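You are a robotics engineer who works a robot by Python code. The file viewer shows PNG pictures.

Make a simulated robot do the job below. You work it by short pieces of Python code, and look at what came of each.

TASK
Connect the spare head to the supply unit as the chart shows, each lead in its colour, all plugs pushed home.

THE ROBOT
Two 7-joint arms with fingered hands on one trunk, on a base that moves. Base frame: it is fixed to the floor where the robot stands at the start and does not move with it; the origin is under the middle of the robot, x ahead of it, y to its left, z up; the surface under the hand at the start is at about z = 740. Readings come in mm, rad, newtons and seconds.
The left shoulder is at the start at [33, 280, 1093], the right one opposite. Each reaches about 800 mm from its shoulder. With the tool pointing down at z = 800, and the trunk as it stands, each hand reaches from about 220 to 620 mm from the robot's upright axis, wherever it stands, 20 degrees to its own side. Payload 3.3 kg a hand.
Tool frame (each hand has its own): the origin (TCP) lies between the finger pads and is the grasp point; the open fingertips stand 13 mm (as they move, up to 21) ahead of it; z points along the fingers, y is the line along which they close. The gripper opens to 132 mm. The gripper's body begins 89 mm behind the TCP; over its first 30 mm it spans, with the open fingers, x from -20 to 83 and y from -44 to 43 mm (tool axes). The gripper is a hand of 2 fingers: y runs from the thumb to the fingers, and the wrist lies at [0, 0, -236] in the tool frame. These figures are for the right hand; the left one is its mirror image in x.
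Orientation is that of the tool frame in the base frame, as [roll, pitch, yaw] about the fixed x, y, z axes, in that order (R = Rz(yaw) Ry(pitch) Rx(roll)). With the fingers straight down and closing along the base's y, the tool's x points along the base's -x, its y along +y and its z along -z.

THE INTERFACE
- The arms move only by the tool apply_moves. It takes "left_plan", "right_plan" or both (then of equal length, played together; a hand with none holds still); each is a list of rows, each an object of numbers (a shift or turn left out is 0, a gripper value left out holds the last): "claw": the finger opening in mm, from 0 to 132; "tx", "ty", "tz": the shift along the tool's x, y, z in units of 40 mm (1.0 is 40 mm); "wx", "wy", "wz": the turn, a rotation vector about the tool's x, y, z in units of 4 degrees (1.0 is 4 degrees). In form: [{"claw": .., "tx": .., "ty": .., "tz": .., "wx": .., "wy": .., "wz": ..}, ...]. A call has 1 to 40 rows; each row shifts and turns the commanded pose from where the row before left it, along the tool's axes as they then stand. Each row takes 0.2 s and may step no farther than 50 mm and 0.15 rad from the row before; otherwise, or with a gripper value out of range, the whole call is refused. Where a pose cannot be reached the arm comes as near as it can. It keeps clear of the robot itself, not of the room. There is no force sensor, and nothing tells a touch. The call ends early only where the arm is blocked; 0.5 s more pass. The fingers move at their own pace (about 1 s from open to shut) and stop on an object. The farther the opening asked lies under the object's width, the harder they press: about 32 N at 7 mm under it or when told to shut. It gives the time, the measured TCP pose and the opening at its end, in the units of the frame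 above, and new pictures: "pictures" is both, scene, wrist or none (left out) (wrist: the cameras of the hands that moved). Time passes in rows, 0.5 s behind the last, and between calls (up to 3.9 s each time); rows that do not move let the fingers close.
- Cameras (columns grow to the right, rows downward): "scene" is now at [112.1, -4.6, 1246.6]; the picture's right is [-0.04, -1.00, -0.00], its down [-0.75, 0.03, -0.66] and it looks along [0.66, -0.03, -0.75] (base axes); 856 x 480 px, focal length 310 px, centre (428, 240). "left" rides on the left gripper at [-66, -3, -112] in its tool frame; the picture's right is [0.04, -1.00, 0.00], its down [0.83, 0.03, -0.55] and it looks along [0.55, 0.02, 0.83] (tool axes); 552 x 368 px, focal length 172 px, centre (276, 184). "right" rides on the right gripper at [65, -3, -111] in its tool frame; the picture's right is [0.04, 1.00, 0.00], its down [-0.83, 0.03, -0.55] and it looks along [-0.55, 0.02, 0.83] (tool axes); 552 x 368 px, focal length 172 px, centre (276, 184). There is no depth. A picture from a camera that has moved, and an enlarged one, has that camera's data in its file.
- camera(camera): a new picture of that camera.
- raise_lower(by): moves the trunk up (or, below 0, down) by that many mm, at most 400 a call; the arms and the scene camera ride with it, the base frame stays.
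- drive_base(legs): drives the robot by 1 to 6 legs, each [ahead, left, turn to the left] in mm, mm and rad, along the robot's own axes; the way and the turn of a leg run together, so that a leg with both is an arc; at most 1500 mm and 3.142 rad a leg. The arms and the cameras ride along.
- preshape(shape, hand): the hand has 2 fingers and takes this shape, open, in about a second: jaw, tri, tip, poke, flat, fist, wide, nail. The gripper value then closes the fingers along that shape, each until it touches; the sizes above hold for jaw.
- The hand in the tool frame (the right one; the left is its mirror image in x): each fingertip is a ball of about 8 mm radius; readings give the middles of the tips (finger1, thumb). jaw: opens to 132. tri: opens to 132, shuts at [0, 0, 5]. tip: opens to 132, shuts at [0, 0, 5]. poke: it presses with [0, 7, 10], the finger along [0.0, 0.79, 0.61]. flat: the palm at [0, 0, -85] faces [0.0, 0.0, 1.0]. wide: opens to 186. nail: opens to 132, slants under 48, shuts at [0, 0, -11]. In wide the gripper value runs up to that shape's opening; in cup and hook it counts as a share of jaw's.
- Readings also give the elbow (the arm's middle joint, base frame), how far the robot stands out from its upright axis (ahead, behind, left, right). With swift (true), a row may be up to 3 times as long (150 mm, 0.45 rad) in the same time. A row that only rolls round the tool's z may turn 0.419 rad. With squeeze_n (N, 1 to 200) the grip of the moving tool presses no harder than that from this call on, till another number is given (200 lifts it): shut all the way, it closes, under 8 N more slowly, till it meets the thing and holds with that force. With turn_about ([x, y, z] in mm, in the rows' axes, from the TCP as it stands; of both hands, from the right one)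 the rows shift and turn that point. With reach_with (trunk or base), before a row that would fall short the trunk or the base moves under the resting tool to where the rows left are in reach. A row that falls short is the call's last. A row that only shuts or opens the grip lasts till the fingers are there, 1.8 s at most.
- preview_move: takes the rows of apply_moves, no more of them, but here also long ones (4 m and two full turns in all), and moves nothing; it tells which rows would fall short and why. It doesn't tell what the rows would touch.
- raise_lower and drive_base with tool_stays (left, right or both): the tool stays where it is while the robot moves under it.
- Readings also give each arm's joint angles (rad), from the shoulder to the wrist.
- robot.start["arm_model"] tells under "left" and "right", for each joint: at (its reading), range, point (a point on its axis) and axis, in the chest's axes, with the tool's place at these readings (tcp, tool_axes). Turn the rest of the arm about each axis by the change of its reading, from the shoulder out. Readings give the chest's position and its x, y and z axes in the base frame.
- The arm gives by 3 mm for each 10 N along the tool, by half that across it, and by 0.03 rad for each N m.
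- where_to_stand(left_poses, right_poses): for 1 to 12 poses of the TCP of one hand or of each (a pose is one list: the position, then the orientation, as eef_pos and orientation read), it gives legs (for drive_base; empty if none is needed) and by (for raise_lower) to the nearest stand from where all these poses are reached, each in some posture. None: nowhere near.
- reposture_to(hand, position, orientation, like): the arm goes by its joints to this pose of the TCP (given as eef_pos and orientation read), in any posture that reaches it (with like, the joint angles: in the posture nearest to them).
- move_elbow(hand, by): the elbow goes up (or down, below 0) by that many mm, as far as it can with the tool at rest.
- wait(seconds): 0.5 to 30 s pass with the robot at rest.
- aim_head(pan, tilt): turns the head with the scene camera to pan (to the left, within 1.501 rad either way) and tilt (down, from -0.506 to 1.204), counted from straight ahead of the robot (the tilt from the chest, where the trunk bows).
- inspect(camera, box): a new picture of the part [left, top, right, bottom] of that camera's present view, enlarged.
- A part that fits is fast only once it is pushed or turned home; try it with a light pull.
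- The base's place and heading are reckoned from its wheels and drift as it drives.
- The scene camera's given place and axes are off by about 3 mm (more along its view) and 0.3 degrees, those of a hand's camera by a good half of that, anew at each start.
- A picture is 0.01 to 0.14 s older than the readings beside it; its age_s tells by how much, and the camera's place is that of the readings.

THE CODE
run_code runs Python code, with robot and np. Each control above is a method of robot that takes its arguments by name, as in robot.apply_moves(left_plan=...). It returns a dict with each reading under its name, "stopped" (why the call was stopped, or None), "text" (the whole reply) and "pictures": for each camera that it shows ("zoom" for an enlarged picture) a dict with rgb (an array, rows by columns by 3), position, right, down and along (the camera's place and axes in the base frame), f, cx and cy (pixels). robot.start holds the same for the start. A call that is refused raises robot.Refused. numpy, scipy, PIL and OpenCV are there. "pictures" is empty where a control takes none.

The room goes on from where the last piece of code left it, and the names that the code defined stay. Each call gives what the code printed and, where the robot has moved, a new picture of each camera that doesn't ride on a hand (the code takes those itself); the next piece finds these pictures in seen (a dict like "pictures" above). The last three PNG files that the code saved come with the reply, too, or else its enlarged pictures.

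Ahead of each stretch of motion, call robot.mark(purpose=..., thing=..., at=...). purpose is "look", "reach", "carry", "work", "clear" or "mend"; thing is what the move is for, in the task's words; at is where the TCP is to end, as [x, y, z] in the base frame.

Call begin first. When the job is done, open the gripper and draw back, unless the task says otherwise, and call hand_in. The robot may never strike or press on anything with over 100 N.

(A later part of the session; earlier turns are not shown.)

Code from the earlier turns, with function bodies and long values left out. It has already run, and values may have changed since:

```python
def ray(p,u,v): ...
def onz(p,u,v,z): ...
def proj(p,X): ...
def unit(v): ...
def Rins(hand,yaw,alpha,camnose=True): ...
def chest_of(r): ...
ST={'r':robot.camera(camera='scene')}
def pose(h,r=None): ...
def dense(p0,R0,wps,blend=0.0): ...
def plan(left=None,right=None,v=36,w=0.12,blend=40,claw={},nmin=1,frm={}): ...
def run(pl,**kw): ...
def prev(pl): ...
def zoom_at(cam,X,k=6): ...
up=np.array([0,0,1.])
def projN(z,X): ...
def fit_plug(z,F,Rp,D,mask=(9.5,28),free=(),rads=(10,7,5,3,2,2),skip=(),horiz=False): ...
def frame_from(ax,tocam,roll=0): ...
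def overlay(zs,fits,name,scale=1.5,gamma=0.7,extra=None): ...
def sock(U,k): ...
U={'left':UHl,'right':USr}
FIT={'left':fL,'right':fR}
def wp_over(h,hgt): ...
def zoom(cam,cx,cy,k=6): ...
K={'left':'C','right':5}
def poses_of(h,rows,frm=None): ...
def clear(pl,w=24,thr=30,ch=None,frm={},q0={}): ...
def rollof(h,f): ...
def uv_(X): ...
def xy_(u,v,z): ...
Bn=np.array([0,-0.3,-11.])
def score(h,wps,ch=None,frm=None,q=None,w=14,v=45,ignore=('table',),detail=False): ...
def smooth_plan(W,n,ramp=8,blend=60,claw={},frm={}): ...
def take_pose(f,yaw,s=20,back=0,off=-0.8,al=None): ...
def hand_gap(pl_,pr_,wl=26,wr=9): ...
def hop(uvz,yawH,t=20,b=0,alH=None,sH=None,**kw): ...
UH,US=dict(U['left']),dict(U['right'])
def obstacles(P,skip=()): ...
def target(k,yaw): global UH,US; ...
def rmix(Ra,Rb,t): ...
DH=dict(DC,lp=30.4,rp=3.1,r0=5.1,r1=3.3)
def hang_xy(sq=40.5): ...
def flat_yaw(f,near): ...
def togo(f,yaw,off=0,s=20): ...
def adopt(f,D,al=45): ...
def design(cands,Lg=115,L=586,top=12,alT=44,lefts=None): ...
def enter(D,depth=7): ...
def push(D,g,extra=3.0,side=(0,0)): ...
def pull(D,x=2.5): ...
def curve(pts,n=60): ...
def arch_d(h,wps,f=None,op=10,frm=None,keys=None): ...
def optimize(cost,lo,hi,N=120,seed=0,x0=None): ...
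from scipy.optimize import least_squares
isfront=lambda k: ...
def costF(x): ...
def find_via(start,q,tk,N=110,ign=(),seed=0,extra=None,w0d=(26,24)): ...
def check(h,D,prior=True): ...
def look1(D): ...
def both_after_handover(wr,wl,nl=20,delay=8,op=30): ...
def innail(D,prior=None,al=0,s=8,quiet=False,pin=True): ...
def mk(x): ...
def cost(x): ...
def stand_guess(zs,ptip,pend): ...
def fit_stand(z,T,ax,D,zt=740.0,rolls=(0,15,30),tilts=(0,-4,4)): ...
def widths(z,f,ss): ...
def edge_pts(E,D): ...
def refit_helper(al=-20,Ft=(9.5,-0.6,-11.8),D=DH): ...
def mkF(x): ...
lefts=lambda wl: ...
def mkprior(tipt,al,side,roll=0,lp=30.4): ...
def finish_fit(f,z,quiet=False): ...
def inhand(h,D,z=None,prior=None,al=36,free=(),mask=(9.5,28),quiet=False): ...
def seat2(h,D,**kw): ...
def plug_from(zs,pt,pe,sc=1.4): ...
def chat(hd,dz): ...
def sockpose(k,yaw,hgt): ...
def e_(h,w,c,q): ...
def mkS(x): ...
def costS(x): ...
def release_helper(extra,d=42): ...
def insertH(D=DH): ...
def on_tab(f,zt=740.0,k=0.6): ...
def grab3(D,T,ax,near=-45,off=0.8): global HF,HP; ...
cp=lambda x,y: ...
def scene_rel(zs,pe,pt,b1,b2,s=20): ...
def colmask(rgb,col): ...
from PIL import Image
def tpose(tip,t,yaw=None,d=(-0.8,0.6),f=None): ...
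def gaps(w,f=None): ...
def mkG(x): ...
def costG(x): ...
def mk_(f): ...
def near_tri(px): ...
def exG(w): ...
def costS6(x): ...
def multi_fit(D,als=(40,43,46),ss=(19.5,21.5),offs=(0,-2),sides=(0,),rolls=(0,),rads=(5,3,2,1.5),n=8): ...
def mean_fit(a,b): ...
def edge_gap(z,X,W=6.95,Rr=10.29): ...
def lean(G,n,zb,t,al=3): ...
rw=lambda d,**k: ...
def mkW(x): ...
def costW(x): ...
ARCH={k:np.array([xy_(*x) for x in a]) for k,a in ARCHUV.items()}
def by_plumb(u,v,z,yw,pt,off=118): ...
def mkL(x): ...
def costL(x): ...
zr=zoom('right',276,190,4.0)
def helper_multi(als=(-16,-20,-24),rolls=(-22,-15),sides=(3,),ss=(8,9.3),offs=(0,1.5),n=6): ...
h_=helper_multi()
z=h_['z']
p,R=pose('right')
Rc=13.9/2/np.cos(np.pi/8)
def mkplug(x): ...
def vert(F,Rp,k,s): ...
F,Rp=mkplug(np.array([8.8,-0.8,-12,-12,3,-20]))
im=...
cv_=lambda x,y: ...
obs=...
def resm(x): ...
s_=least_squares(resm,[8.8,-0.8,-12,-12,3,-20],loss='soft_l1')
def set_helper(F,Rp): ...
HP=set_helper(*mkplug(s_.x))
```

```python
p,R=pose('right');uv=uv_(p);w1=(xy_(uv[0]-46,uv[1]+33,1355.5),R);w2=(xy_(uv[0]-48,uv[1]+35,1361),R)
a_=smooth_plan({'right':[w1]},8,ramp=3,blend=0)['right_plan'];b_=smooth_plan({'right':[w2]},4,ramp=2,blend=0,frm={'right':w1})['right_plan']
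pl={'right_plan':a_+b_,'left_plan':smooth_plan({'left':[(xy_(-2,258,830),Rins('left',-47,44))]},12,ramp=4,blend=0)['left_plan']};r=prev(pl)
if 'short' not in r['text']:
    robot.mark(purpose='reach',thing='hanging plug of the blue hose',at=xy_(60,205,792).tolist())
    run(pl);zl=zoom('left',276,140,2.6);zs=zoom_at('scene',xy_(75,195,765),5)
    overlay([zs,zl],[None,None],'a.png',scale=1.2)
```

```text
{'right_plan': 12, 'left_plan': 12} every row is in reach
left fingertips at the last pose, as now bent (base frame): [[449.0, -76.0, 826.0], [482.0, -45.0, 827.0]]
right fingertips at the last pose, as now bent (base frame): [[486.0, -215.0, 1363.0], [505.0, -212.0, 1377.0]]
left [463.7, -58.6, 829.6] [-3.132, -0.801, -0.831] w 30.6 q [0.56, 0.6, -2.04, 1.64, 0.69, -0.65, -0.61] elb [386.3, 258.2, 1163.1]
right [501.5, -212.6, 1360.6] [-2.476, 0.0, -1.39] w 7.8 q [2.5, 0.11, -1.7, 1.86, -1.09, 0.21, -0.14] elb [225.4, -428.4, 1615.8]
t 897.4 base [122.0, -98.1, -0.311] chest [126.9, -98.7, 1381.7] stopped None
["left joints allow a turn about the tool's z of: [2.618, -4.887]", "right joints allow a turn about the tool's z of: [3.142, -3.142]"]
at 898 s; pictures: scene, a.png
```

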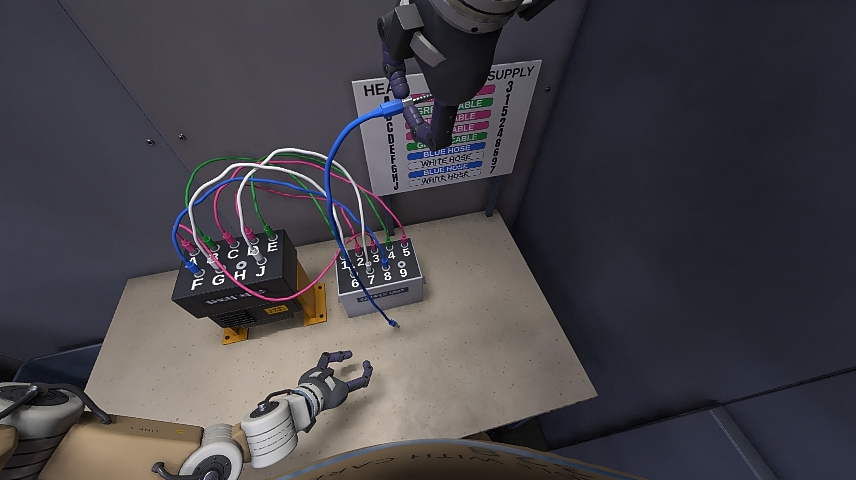

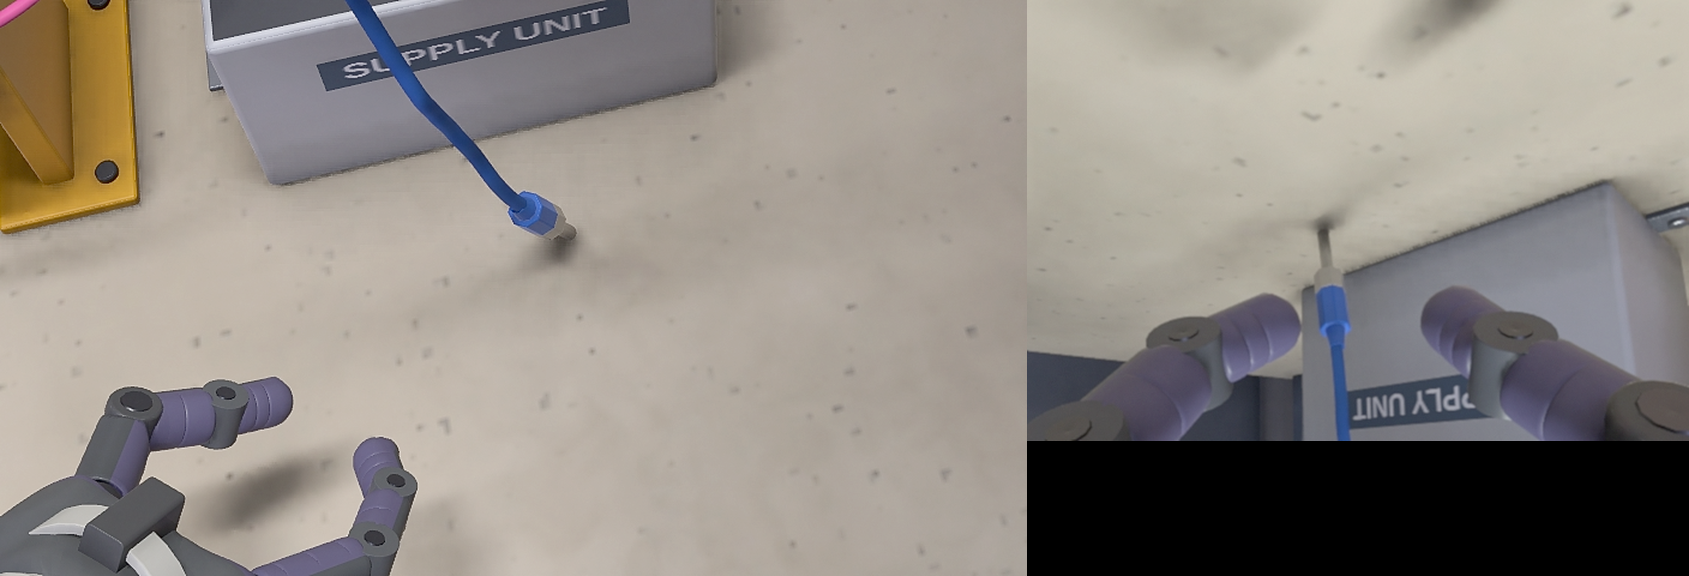

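```python
def tri2(za,pa,zb,pb):
    (o1,d1),(o2,d2)=ray(za,*pa),ray(zb,*pb);t=np.linalg.lstsq(np.c_[d1,-d2],o2-o1,rcond=None)[0];A_,B_=o1+d1*t[0],o2+d2*t[1];return (A_+B_)/2,np.linalg.norm(A_-B_)
Tt,e1=tri2(zs,(569/1.2,232/1.2),zl,((1324-1027)/1.2,231/1.2));Ee,e2=tri2(zs,(518/1.2,203/1.2),zl,((1337-1027)/1.2,345/1.2))
print(uv_(Tt),e1,uv_(Ee),e2,np.linalg.norm(Ee-Tt),np.degrees(unit(Ee-Tt)[:2]),uv_(hang_xy(52)))
T=onz(zl,(1324-1027)/1.2,229/1.2,741.5);zz=zoom_at('left',T+unit(Ee-Tt)*36,5);HF=fit_stand(zz,T-up*1.5,unit(Ee-Tt),DH,tilts=(0,-6,6),rolls=(0,22));print(uv_(HF['tip']),np.degrees(HF['ax'][:2]),flat_yaw(HF,-42))
overlay([zz],[HF],'a.png',scale=1.5,gamma=1)
```

```text
[103.17 167.62 741.85] 1.98826989998583 [ 84.89 178.5  807.39] 2.519908575492801 68.90904320525544 [-7.45 16.04] [  48.48  214.62 1361.61]
[(np.float64(0.76), np.float64(736.3), [-6.0, 15.0]), (np.float64(0.75), np.float64(736.3), [-6.0, 15.0]), (np.float64(0.75), np.float64(735.9), [-4.0, 13.0]), (np.float64(0.7), np.float64(736.7), [-7.0, 16.0]), (np.float64(0.62), np.float64(739.6), [-7.0, 16.0])]
[110.92 162.42 736.34] [-5.91 14.94] -35.82322534077599
at 898 s; pictures: a.png
```

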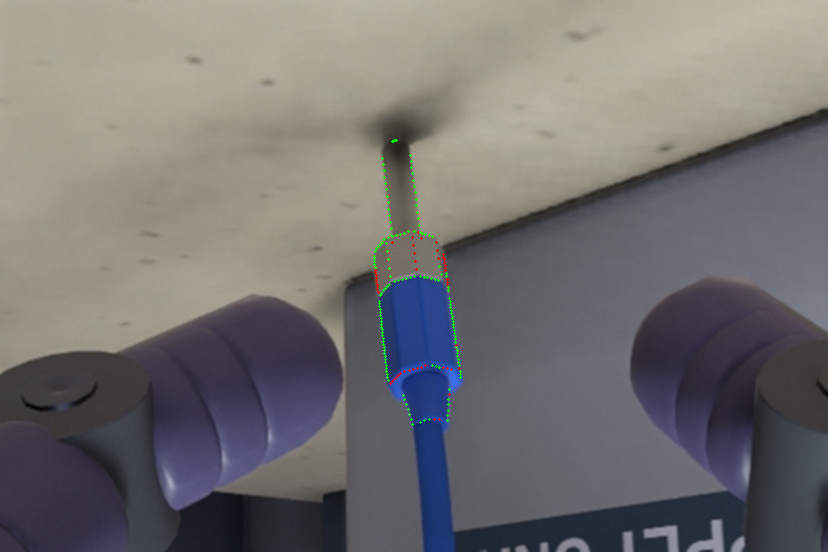

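```python
HFa=on_tab(HF,k=1.0);print(uv_(HFa['tip']));zA=zz;YT=flat_yaw(HFa,-42);print(YT)
w=take_pose(HFa,YT,off=2.0,al=46);wv=take_pose(HFa,YT,back=34,off=0,s=32,al=46)
pl=plan(left=[wv,w],v=18,w=0.09,blend=24);clear(pl,w=30,thr=40);r=prev(pl)
if 'short' not in r['text']:
    run(pl);zl=zoom_at('left',HFa['tip']+HFa['ax']*36,3.2);zs=zoom_at('scene',HFa['F']+HFa['ax']*20,6)
    HF=fit_stand(zl,HFa['tip'],HFa['ax'],DH,tilts=(0,-4,4),rolls=(0,22));print(HF['tip']-HFa['tip']);togo(HF,YT);togo(HFa,YT)
    p,R=pose('left');tips=[p+R@np.array(t) for t in ST['r']['left_fingertips']]
    overlay([zl],[HF],'a.png',scale=1.6,gamma=1);overlay([zs],[None],'b.png',scale=2,extra=[tips+[HFa['F']+HFa['ax']*20,HFa['tip'],HFa['F']+HFa['ax']*42.6]])
    Image.open('b.png').crop((556,240,1156,720)).resize((1200,960),Image.LANCZOS).save('b.png')
```

```text
[105.05 168.07 740.  ]
-35.82322534077599
left margin 0.54 {'table': (34.6, 8, 19)} end q [0.44, 0.13, -1.85, 0.8, 0.67, -0.33, -0.22] elb [ 341.  140. 1113.]
{'left_plan': 9} every row is in reach
left fingertips at the last pose, as now bent (base frame): [[521.0, -177.0, 792.0], [548.0, -140.0, 785.0]]
left [532.5, -154.7, 790.9] [2.854, -0.994, -0.395] w 30.6 q [0.42, 0.14, -1.83, 0.82, 0.68, -0.32, -0.25] elb [339.0, 141.9, 1110.7]
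right [500.5, -213.0, 1360.0] [-2.476, 0.0, -1.39] w 7.8 q [2.5, 0.11, -1.7, 1.87, -1.09, 0.21, -0.14] elb [225.4, -428.4, 1615.8]
t 899.8 base [122.0, -98.1, -0.311] chest [125.8, -99.8, 1382.2] stopped None
["left joints allow a turn about the tool's z of: [3.316, -4.363]"]
[(np.float64(0.86), np.float64(739.2), [-7.0, 16.0]), (np.float64(0.86), np.float64(739.2), [-7.0, 16.0]), (np.float64(0.86), np.float64(739.2), [-7.0, 16.0]), (np.float64(0.86), np.float64(739.2), [-7.0, 16.0]), (np.float64(0.86), np.float64(739.2), [-7.0, 16.0])]
[ 0.98  0.39 -0.81]
  inl 0.86 to go: ahead 2.0 side 0.1 up -0.9
  inl 0.76 to go: ahead 2.4 side 1.2 up 0.2
at 900 s; pictures: scene, a.png, b.png
```

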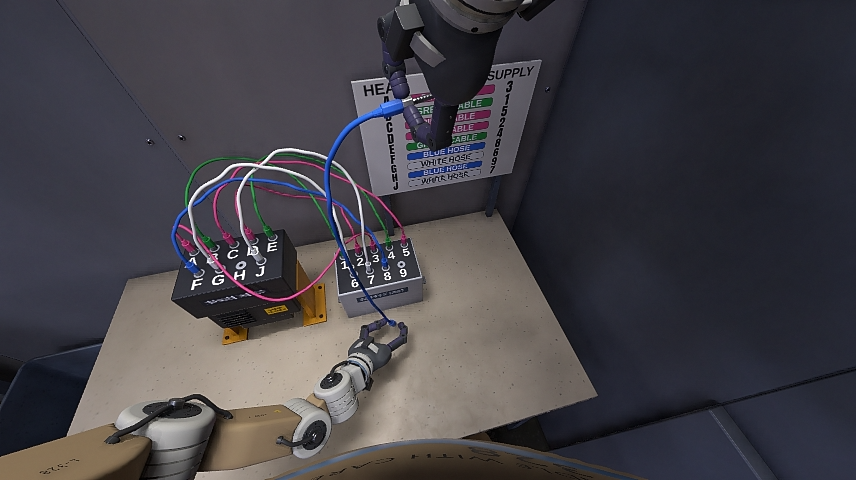

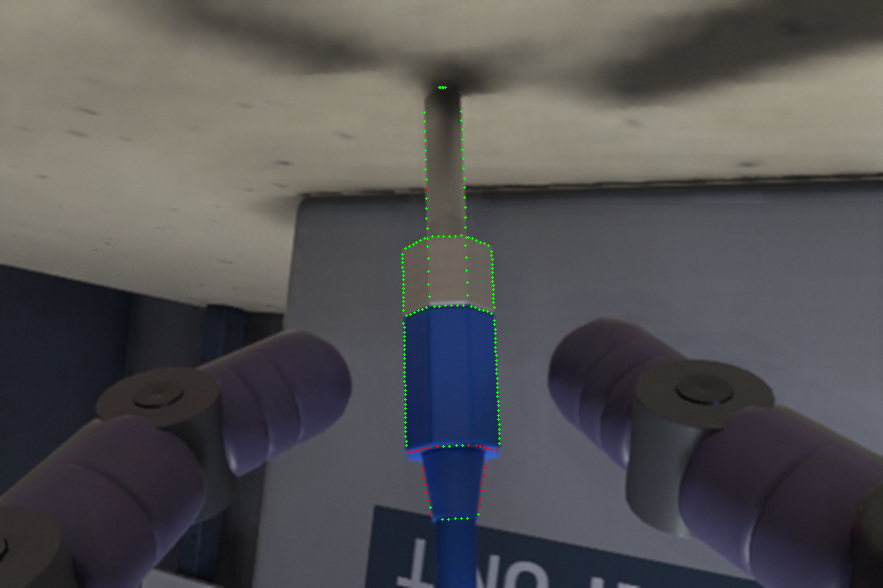

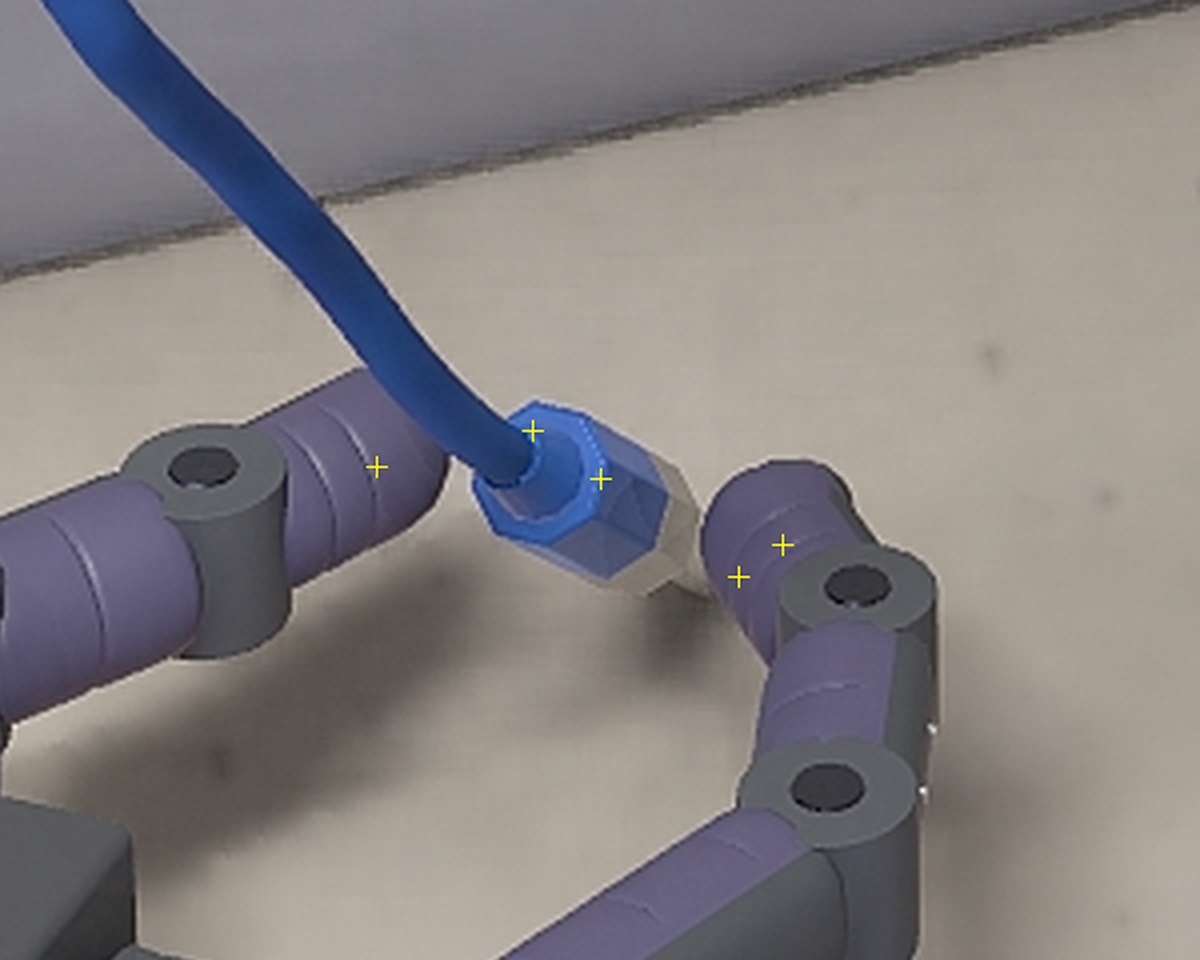

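```python
run({'left_plan':[{'claw':0},{},{}]});adopt(HF,DH);zr=zoom('right',276,190,4.0)
overlay([FIT['left']['z'],zr],[FIT['left'],None],'a.png',scale=1.6,gamma=0.7,extra=[[FIT['left']['tip']],[vert(pose('right')[0]+pose('right')[1]@HP['Ft'],pose('right')[1]@HP['Rt'],k,s) for k,s,_ in obs]])
```

```text
left [532.6, -154.6, 790.8] [2.855, -0.99, -0.396] w 11.9 q [0.42, 0.14, -1.83, 0.82, 0.68, -0.32, -0.25] elb [339.0, 141.9, 1110.7]
right [500.6, -213.0, 1360.0] [-2.476, 0.0, -1.39] w 7.8 q [2.5, 0.11, -1.7, 1.87, -1.09, 0.21, -0.14] elb [225.4, -428.4, 1615.8]
t 901.1 base [122.0, -98.1, -0.311] chest [125.9, -99.8, 1382.2] stopped None
["left joints allow a turn about the tool's z of: [3.316, -4.363]"]
left tip_t [-34.59  -0.95  41.48] alpha 46.2 side -2.1 s 19.7 off 0.1 roll -1 inl 0.78 rms 0.38 
[[0.4, 11.3, 3.5], [0.0, -12.4, 2.6]]
at 902 s; pictures: scene, a.png
```

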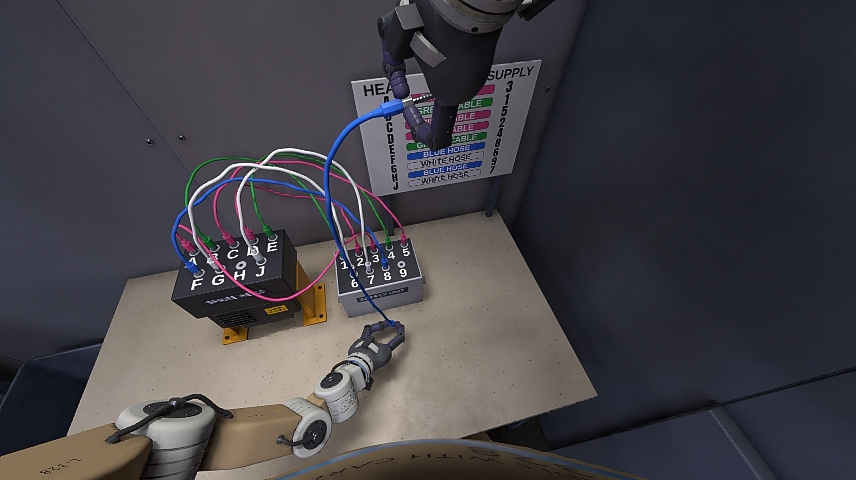

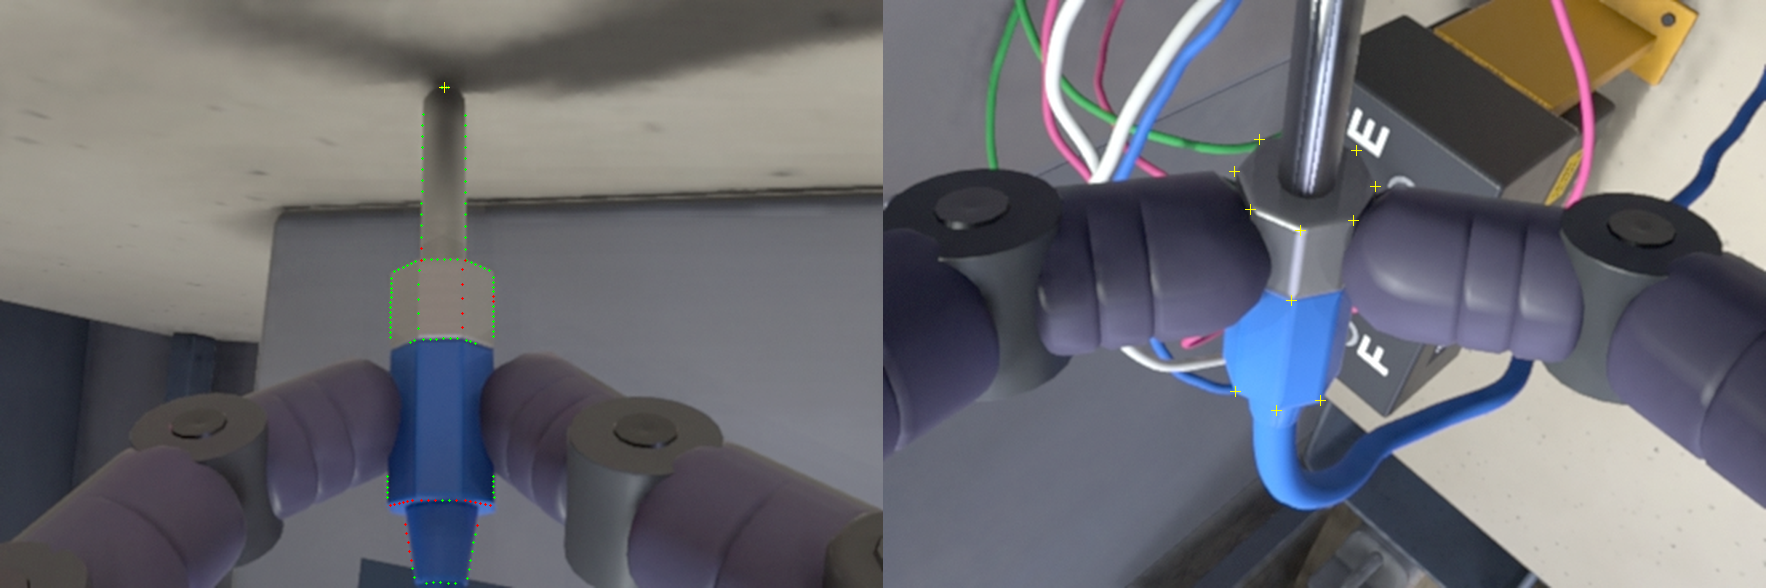

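```python
K['left']='G';U['left']=dict(UH);target('H',-6);XH=sock(U['left'],'H');print(XH,uv_(XH))
zs=zoom_at('scene',xy_(-150,60,1050),3.4);zl=zoom('left',276,184,1.0);zr=zoom('right',330,190,2.2)
overlay([zs,zr],[dict(uv=projN(zs,np.vstack([ARCH[k] for k in ARCH])),ok=[True]*999),dict(uv=projN(zr,np.vstack([ARCH[k] for k in ARCH])),ok=[True]*999)],'a.png',scale=1.35,extra=[[XH],[XH]])
```

```text
[675.35 108.39 989.35] [-188.58   64.28  989.35]
at 902 s; pictures: a.png
```

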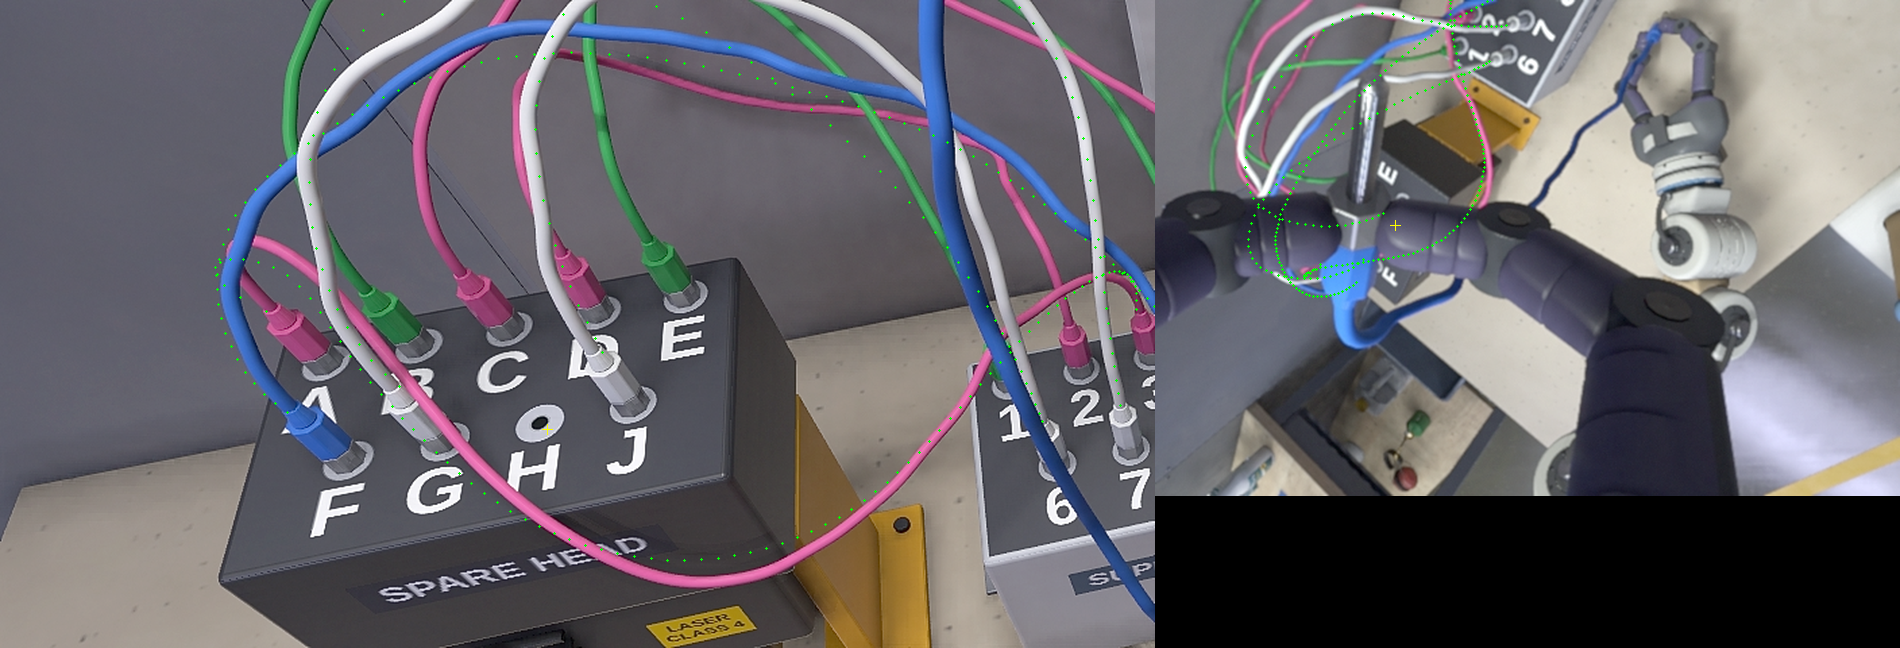

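```python
ARCH['A3']=curve([(-291,1,1033),(-294,2,1064),(-272,10,1074),(-250,26,1062),(-233,45,1045),(-220,63,1028),(-205,88,1009),(-183,112,994),(-150,133,968),(-105,142,948),(-55,128,958),(-15,98,982),(15,62,992),(45,42,988),(70,18,968),(80,2,925)],90)
wl=wp_over('left',12);w5=wp_over('left',-32)
def costH2(x):
    w=mkF(x);s=score('left',w+[w5],w=10,ignore=('table',));s2=score('left',w[:3],w=10,ignore=('table',));a=arch_d('left',w[:3],FIT['left']);a2=arch_d('left',w[3:],FIT['left'],frm=w[2]);P=np.array([pose('left')[0]]+[q[0] for q in w]);L=np.linalg.norm(np.diff(P,axis=0),axis=1).sum()
    tz=min(obstacles(np.array([p+R@FIT['left']['tipt'] for p,R in zip(*dense(*pose('left'),w[:3]))])[::5])['head'].min(),20)
    return 200*min(s[0],0.3)+min(s2[1],20)+1.5*min(a,18)+2*min(a2,10)+2*tz-0.08*L+10*s[3][0],round(s[0],2),round(s2[1]),s2[2],s[3].round(2),round(a),round(a2),round(tz),round(L)
xF=optimize(costH2,[-40,170,800,-45,-15, -170,140,970,-35,-15, -195,80,1015,-15,-10],[60,240,920,-20,10, -80,200,1040,-5,10, -170,115,1050,0,8],N=140)
print(gaps(wl),gaps(w5))
for dl in (-25,0,20):
    ha_,hb_=hop((135,85,1268),51,45,18,alT=44,dy=-90+dl);Rp=ha_[1]@HP['Rt'];y=hb_[1][:,1];print(dl,'roll on flats %.0f'%((np.degrees(np.arctan2(y@Rp[:,1],y@Rp[:,0]))+22.5)%45-22.5),hand_gap(hb_,ha_,26,8) if True else '')
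```

```text
[-28.5, 229.4, 864.7, -36.3, -1.7, -147.5, 140.0, 1002.9, -35.0, -15.0, -176.7, 81.7, 1021.7, -12.8, 2.2] (np.float64(0.22), 28, 'plugJ', array([ 1.21,  1.07, -1.78,  2.  , -0.49, -0.95,  0.65]), 19, 13, 20, 489)
{'head': 7.9, 'plugG': 14.1, 'plugJ': 16.1, 'A3': (16.2, 0), 'F8': (45.3, 3), 'J7': (14.1, 10)} {'head': -36.1, 'plugG': -0.9, 'plugJ': 1.8, 'A3': (-6.9, 2), 'F8': (42.7, 5), 'J7': (8.9, 10)}
-25 roll on flats -5 (np.float64(6.560594293959884), (np.int64(9), np.int64(12)))
0 roll on flats 20 (np.float64(11.797229068428223), (np.int64(0), np.int64(0)))
20 roll on flats -5 (np.float64(8.691633919577956), (np.int64(0), np.int64(9)))
at 902 s; pictures: none, as the robot has not moved
```

```python
_hop=globals().get('_hop',hop)
def hop(uvz,yawH,t=20,b=0,**kw): kw.setdefault('dy',DY[0]);return _hop(uvz,yawH,t,b,**kw)
DY=[-72];ch=chest_of(ST['r'])
cands=[((u,v,z),yh,t,b) for u in (125,145) for v in (85,) for z in (1268,) for yh in (42,51) for t in (45,) for b in (10,18)]
out=design(cands,Lg=150,lefts=lambda w:mkF(xF),top=8)
```

```text
8 reachable
((125, 85, 1268), 42, 45, 10) R 0.49/89 L 0.69/211 mid [-172.  -33. 1245.] [ -35.  -70. 1330.] tq 7 tw -47 maxd 525 n 19
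((125, 85, 1268), 51, 45, 10) R 0.72/71 L 0.67/224 mid [-183.  -26. 1251.] [ -47.  -58. 1338.] tq 7 tw -49 maxd 525 n 19
((125, 85, 1268), 51, 45, 18) R 0.73/71 L 0.64/219 mid [-175.  -34. 1244.] [ -37.  -71. 1328.] tq 7 tw -54 maxd 525 n 19
((125, 85, 1268), 42, 45, 18) R 0.73/68 L 0.65/206 mid [-164.  -39. 1239.] [ -25.  -79. 1320.] tq 8 tw -52 maxd 525 n 19
((145, 85, 1268), 51, 45, 10) R 0.77/58 L 0.67/219 mid [-170.  -24. 1250.] [ -30.  -55. 1335.] tq 7 tw -50 maxd 525 n 19
((145, 85, 1268), 51, 45, 18) R 0.78/57 L 0.65/214 mid [-162.  -31. 1244.] [ -21.  -67. 1325.] tq 8 tw -55 maxd 525 n 19
((145, 85, 1268), 42, 45, 10) R 0.77/56 L 0.70/206 mid [-160.  -30. 1244.] [ -19.  -66. 1327.] tq 8 tw -48 maxd 525 n 19
((145, 85, 1268), 42, 45, 18) R 0.79/53 L 0.66/201 mid [-152.  -36. 1239.] [  -9.  -75. 1318.] tq 9 tw -53 maxd 525 n 19
at 902 s; pictures: none, as the robot has not moved
```

```python
ha_,hb_=hop((135,85,1268),51,45,10,alT=44)
pl=plan(left=mkF(xF),right=[ha_],v=28,w=0.085,blend=40);r=prev(pl);clear(pl,w=12,thr=40)
PL=poses_of('left',pl['left_plan']);print([uv_(p+R@FIT['left']['tipt']).round().astype(int).tolist() for p,R in PL[-10:]])
print([round(float(np.linalg.norm(np.array([p+R@(FIT['left']['Ft']+FIT['left']['axt']*s) for s in (-30,-15,0,20)])[:,None]-ARCH['A3'][None],axis=2).min())) for p,R in PL])
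if 'short' not in r['text']:
    robot.mark(purpose='carry',thing='blue hose plug to socket H of the spare head',at=wl[0].tolist());run(pl);d=look1(DH)
```

```text
{'left_plan': 22, 'right_plan': 22} every row is in reach
left fingertips at the last pose, as now bent (base frame): [[673.0, 96.0, 1053.0], [675.0, 120.0, 1053.0]]
right fingertips at the last pose, as now bent (base frame): [[618.0, -201.0, 1276.0], [637.0, -216.0, 1272.0]]
left margin 0.22 {'plugG': (14.1, 21, 0), 'plugJ': (16.1, 21, 8)} end q [1.33, 1.09, -1.7, 2.09, -0.82, -0.93, 0.89] elb [ 448.  350. 1340.]
right margin 0.38 {} end q [1.7, 0.35, -1.62, 1.47, -0.52, 0.15, 0.19] elb [ 303. -526. 1417.]
[[-121, 160, 972], [-137, 147, 991], [-152, 131, 1005], [-158, 120, 1009], [-163, 110, 1012], [-168, 100, 1015], [-173, 89, 1018], [-180, 78, 1015], [-185, 69, 1007], [-189, 64, 1001]]
[218, 201, 180, 159, 141, 126, 111, 95, 78, 62, 46, 31, 27, 30, 29, 27, 27, 28, 29, 28, 27, 27]
left [672.1, 109.1, 1053.9] [3.087, -0.763, -0.072] w 11.9 q [1.37, 1.1, -1.74, 2.11, -0.82, -0.92, 0.91] elb [446.5, 351.9, 1343.7]
right [632.6, -201.2, 1267.3] [2.907, 1.025, -2.505] w 7.8 q [1.72, 0.36, -1.63, 1.49, -0.52, 0.14, 0.21] elb [299.8, -525.5, 1419.2]
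t 906.8 base [122.0, -98.1, -0.311] chest [128.3, -98.7, 1378.6] stopped None
["left joints allow a turn about the tool's z of: [4.014, -2.269]", "right joints allow a turn about the tool's z of: [3.491, -3.665]"]
left tip_t [-32.07  -0.44  44.62] alpha 49.5 side -1.5 s 20.3 off 1.1 roll -1 inl 0.67 rms 0.33 
holes ['H'] o [746.38 201.27 989.35] th -4.88 rms 0.001
   by holes [ 2.51  0.97 10.17]
rings [('B', 55), ('C', 61), ('D', 61), ('E', 61), ('F', 61), ('G', 61), ('H', 61), ('J', 61), ('B', 40), ('C', 61), ('D', 61), ('E', 52), ('G', 61), ('H', 61), ('J', 61)] o [749.72 199.29 988.07] th -6.17 Rfront 10.29 med 0.25
   by rings [ 1.31  1.36 11.45]
left tip minus hole [ 1.94  1.27 10.96] tilt deg [-3.18  1.08]
at 907 s; pictures: scene, a.png
```

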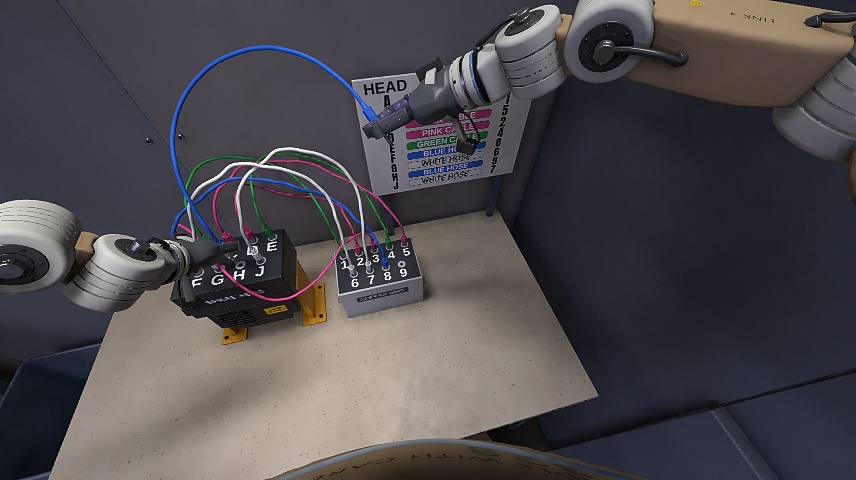

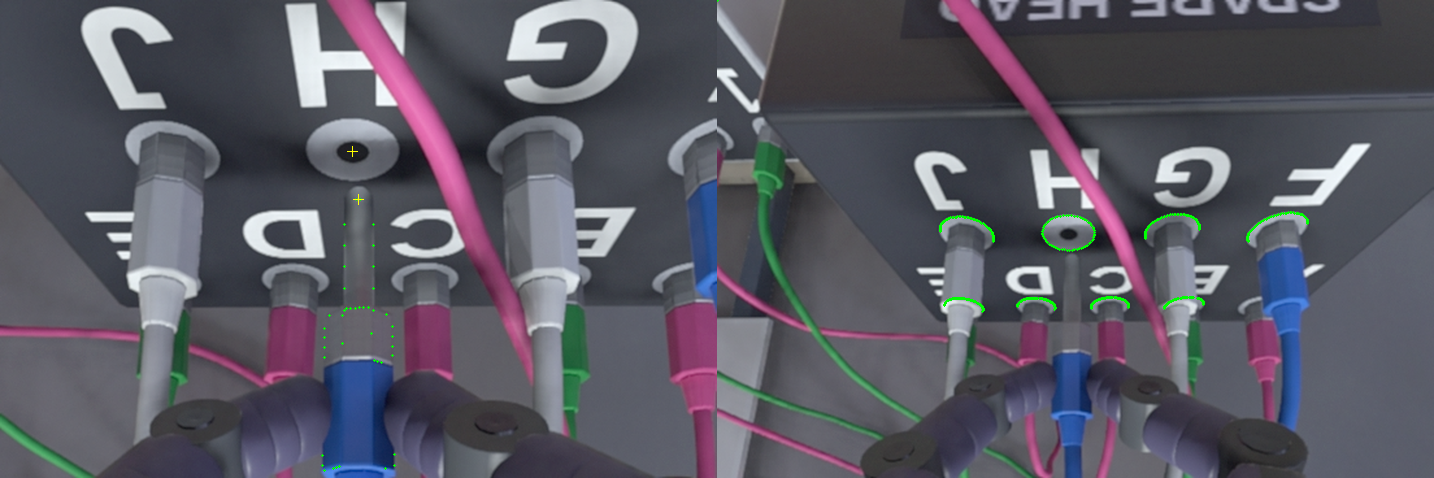

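```python
res=multi_fit(DH,als=(42,44,46),ss=(19.7,20.7),offs=(0,-1.2),sides=(-1.5,),rads=(3,2,1.5),n=8)
cand=[r_ for r_ in res if r_['tipt'][0]<-34];f=cand[0];XH=sock(U['left'],'H');print(f['tip']-XH,np.degrees(f['ax'][:2]))
zs=zoom_at('scene',XH+up*25,6);overlay([f['z'],zs],[f,None],'a.png',scale=1.5,extra=[[f['tip'],XH],[f['tip'],XH,f['F']+f['ax']*42.6]])
```

```text
[-36.73  -0.71  41.23] al 44.1 side -1.8 s 21.0 off 0.3 roll 1 inl 0.60 rms 0.38 tip ok 5 end ok 5
[-36.73  -0.7   41.24] al 44.1 side -1.8 s 21.0 off 0.3 roll 0 inl 0.59 rms 0.38 tip ok 5 end ok 5
[-36.98  -0.71  40.04] al 42.7 side -1.8 s 20.3 off 0.5 roll 1 inl 0.57 rms 0.32 tip ok 5 end ok 5
[-36.96  -0.7   40.14] al 42.6 side -1.8 s 20.4 off 0.7 roll 2 inl 0.52 rms 0.35 tip ok 5 end ok 5
[-35.45  -0.64  41.65] al 46.7 side -1.7 s 20.4 off -0.9 roll 7 inl 0.52 rms 0.35 tip ok 5 end ok 0
[-35.27  -0.37  42.39] al 43.5 side -0.2 s 20.7 off 2.6 roll -6 inl 0.38 rms 0.36 tip ok 5 end ok 2
[-35.51  -0.57  41.34] al 44.7 side -1.1 s 20.2 off 0.7 roll 1 inl 0.35 rms 0.30 tip ok 5 end ok 5
[-37.07  -0.61  39.53] al 45.2 side -1.2 s 20.0 off -2.2 roll 1 inl 0.35 rms 0.31 tip ok 5 end ok 5
[-3.71  2.13 10.17] [2.22 0.2 ]
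at 907 s; pictures: none, as the robot has not moved
```

View /tmp/a.png

```text
The path /tmp/a.png does not exist. Please provide a valid path.
```

```python
zs=zoom_at('scene',XH+up*25,6);overlay([f['z'],zs],[f,None],'b.png',scale=1.5,extra=[[f['tip'],XH],[f['tip'],XH,f['F']+f['ax']*42.6]]);import os;print(os.getcwd())
```

```text
/workdir/runs/start0
at 907 s; pictures: none, as the robot has not moved
```

View /workdir/runs/start0/b.png

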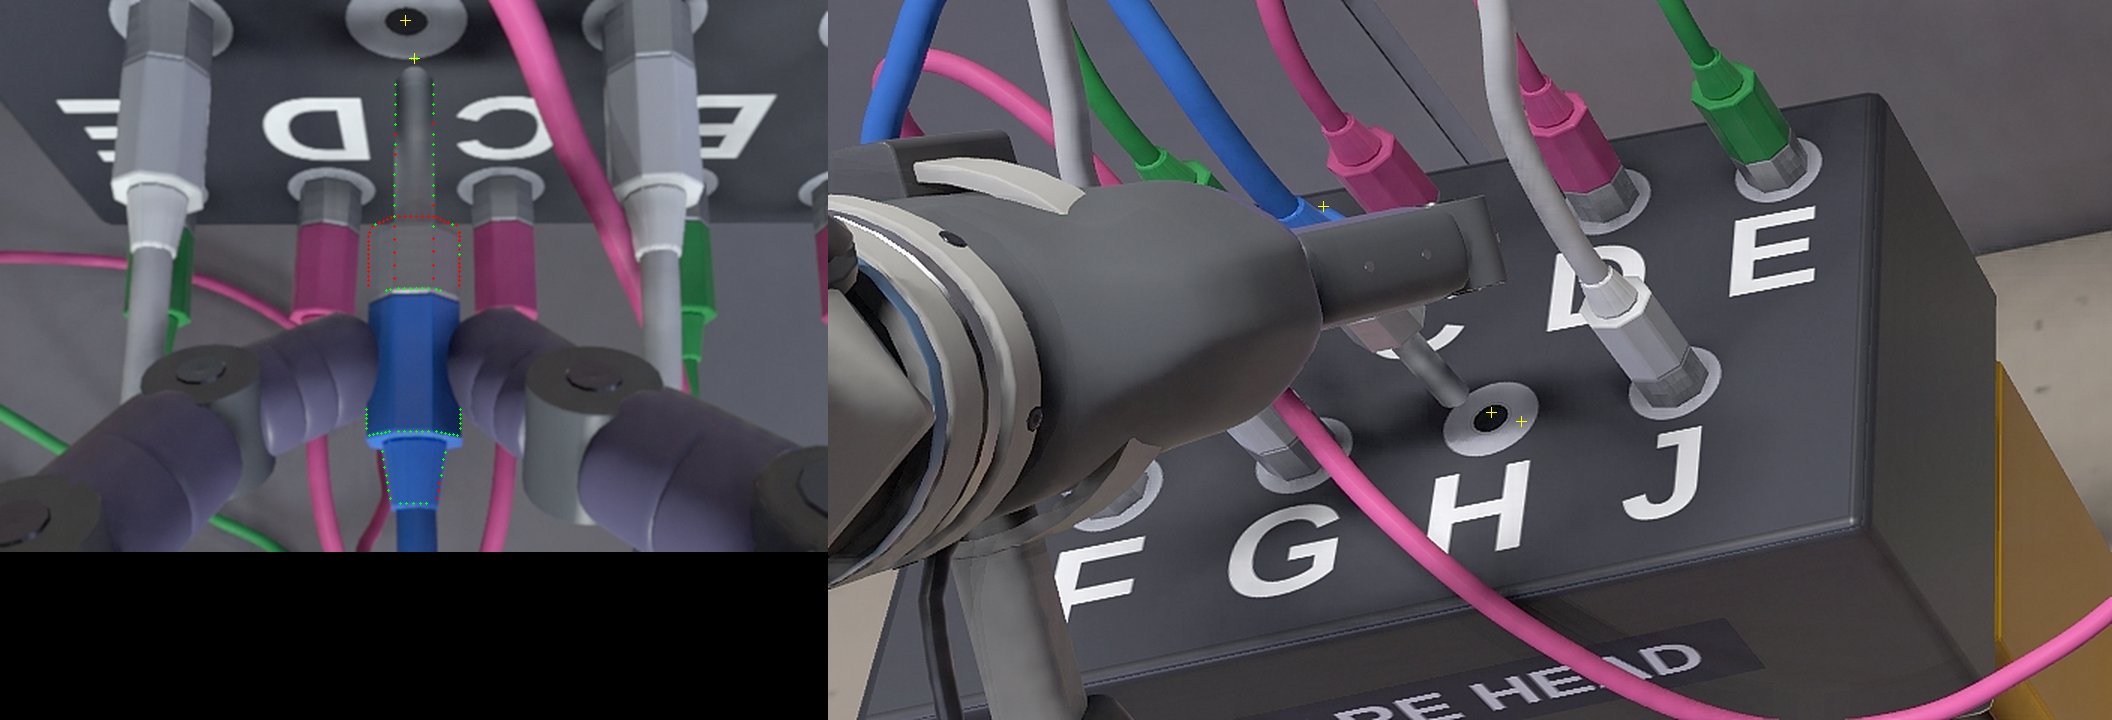

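```python
def blend_fit(a,b,t):
    Rm=rmix(a['R'],b['R'],t);F=a['F']*(1-t)+b['F']*t;return finish_fit(dict(a,F=F,R=Rm,ax=Rm[:,2],tip=F-Rm[:,2]*a['D']['lp']),a['z'])
FIT['left']=blend_fit(f,FIT['left'],0.28);print(FIT['left']['tip']-XH,proj(f['z'],FIT['left']['tip'])*1.5)
g,d=enter(DH,22);overlay([FIT['left']['zr']],[None],'a.png',scale=1.5);print('preload',pose('left')[0][2]-ST['zc'])
```

```text
tip_t [-35.44  -0.63  42.2 ] alpha 45.6 side -1.7 s 20.8 off 0.5 roll 1 inl 0.60 rms 0.38
[-2.13  1.88 10.37] [414.49  66.01]
left [673.3, 107.1, 1025.6] [3.104, -0.784, -0.078] w 11.9 q [1.27, 1.08, -1.79, 2.05, -0.57, -0.98, 0.73] elb [446.1, 350.3, 1324.4]
right [632.5, -201.0, 1267.6] [2.911, 1.024, -2.505] w 7.8 q [1.72, 0.35, -1.63, 1.49, -0.52, 0.14, 0.21] elb [301.7, -528.6, 1421.8]
t 909.1 base [122.0, -98.1, -0.311] chest [127.8, -98.8, 1378.7] stopped None
["left joints allow a turn about the tool's z of: [4.014, -2.443]"]
  ring: gap 13.73 R 10.49 side -0.03 n 61 rms 0.21
  gap 13.73 s 19.4 inl 0.82 tilt [-4.86 -0.22] ring minus model [2.11 0.79 0.28] tcp [ 673.3  107.1 1025.6]
  near edge 13.15
preload 4.098772457376299
at 909 s; pictures: scene, a.png
```

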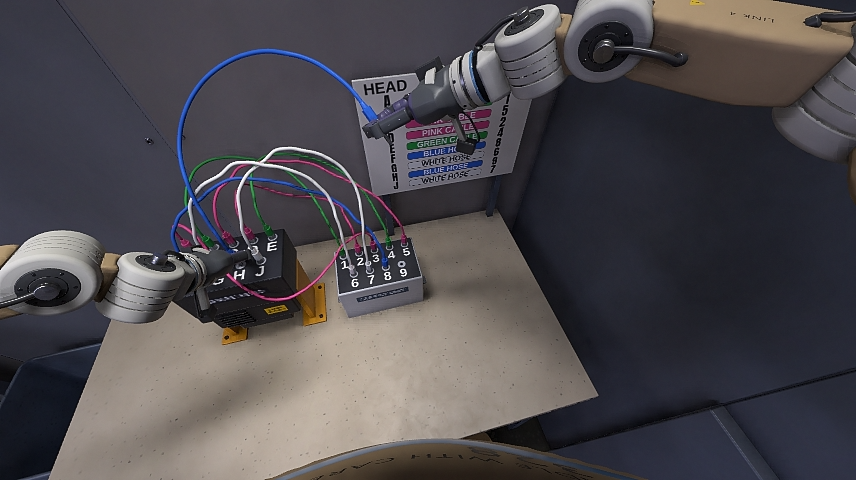

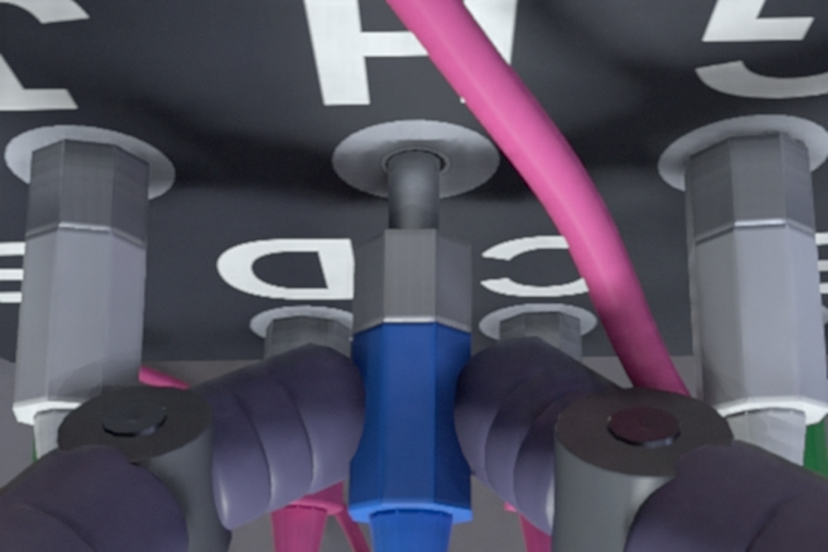

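```python
XH=sock(U['left'],'H');ims=[];g,d=push(DH,13.2,extra=3.3);zP=zoom_at('left',XH+up*8,6);eP=edge_gap(zP,XH);print(eP);ims=[zP]
if g<0.7:
    g,d=pull(DH,4.1);zQ=zoom_at('left',XH+up*8,6);print(edge_gap(zQ,XH));ims.append(zQ)
overlay(ims,[None]*len(ims),'a.png',scale=1.5)
```

```text
left [675.6, 107.9, 1011.6] [3.1, -0.789, -0.075] w 12.2 q [1.24, 1.07, -1.82, 2.02, -0.45, -0.98, 0.64] elb [442.4, 347.2, 1319.1]
right [632.3, -200.9, 1267.7] [2.91, 1.025, -2.506] w 7.8 q [1.72, 0.35, -1.63, 1.48, -0.52, 0.14, 0.21] elb [301.4, -530.2, 1423.0]
t 910.7 base [122.0, -98.1, -0.311] chest [126.9, -98.9, 1379.5] stopped None
["left joints allow a turn about the tool's z of: [4.014, -4.887]"]
  ring: gap -0.03 R 10.44 side -0.05 n 61 rms 0.25
  gap -0.03 s 20.0 inl 0.73 tilt [-0.56 -0.58] ring minus model [ 3.38  1.45 -0.61] tcp [ 675.6  107.9 1011.6]
  near edge -0.09
  preload 6.6
(np.float64(-0.12450699874520055), np.float64(0.8245069987451803))
left [673.9, 107.8, 1013.3] [3.107, -0.775, -0.08] w 11.7 q [1.27, 1.06, -1.83, 2.03, -0.51, -0.98, 0.7] elb [446.4, 343.7, 1323.8]
right [633.8, -198.8, 1267.1] [2.91, 1.025, -2.506] w 7.8 q [1.72, 0.36, -1.62, 1.5, -0.52, 0.13, 0.21] elb [301.1, -529.8, 1418.6]
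t 911.6 base [122.0, -98.1, -0.311] chest [129.9, -98.5, 1380.7] stopped None
["left joints allow a turn about the tool's z of: [4.014, -4.887]"]
  ring: gap -0.21 R 10.33 side -0.06 n 61 rms 0.21
  gap -0.21 s 20.6 inl 0.69 tilt [ 0.68 -1.01] ring minus model [0.84 1.64 0.5 ] tcp [ 673.9  107.8 1013.3]
  near edge -0.11
  pull 2.4
(np.float64(-0.15491364173489908), np.float64(0.804913641734879))
at 912 s; pictures: scene, a.png
```

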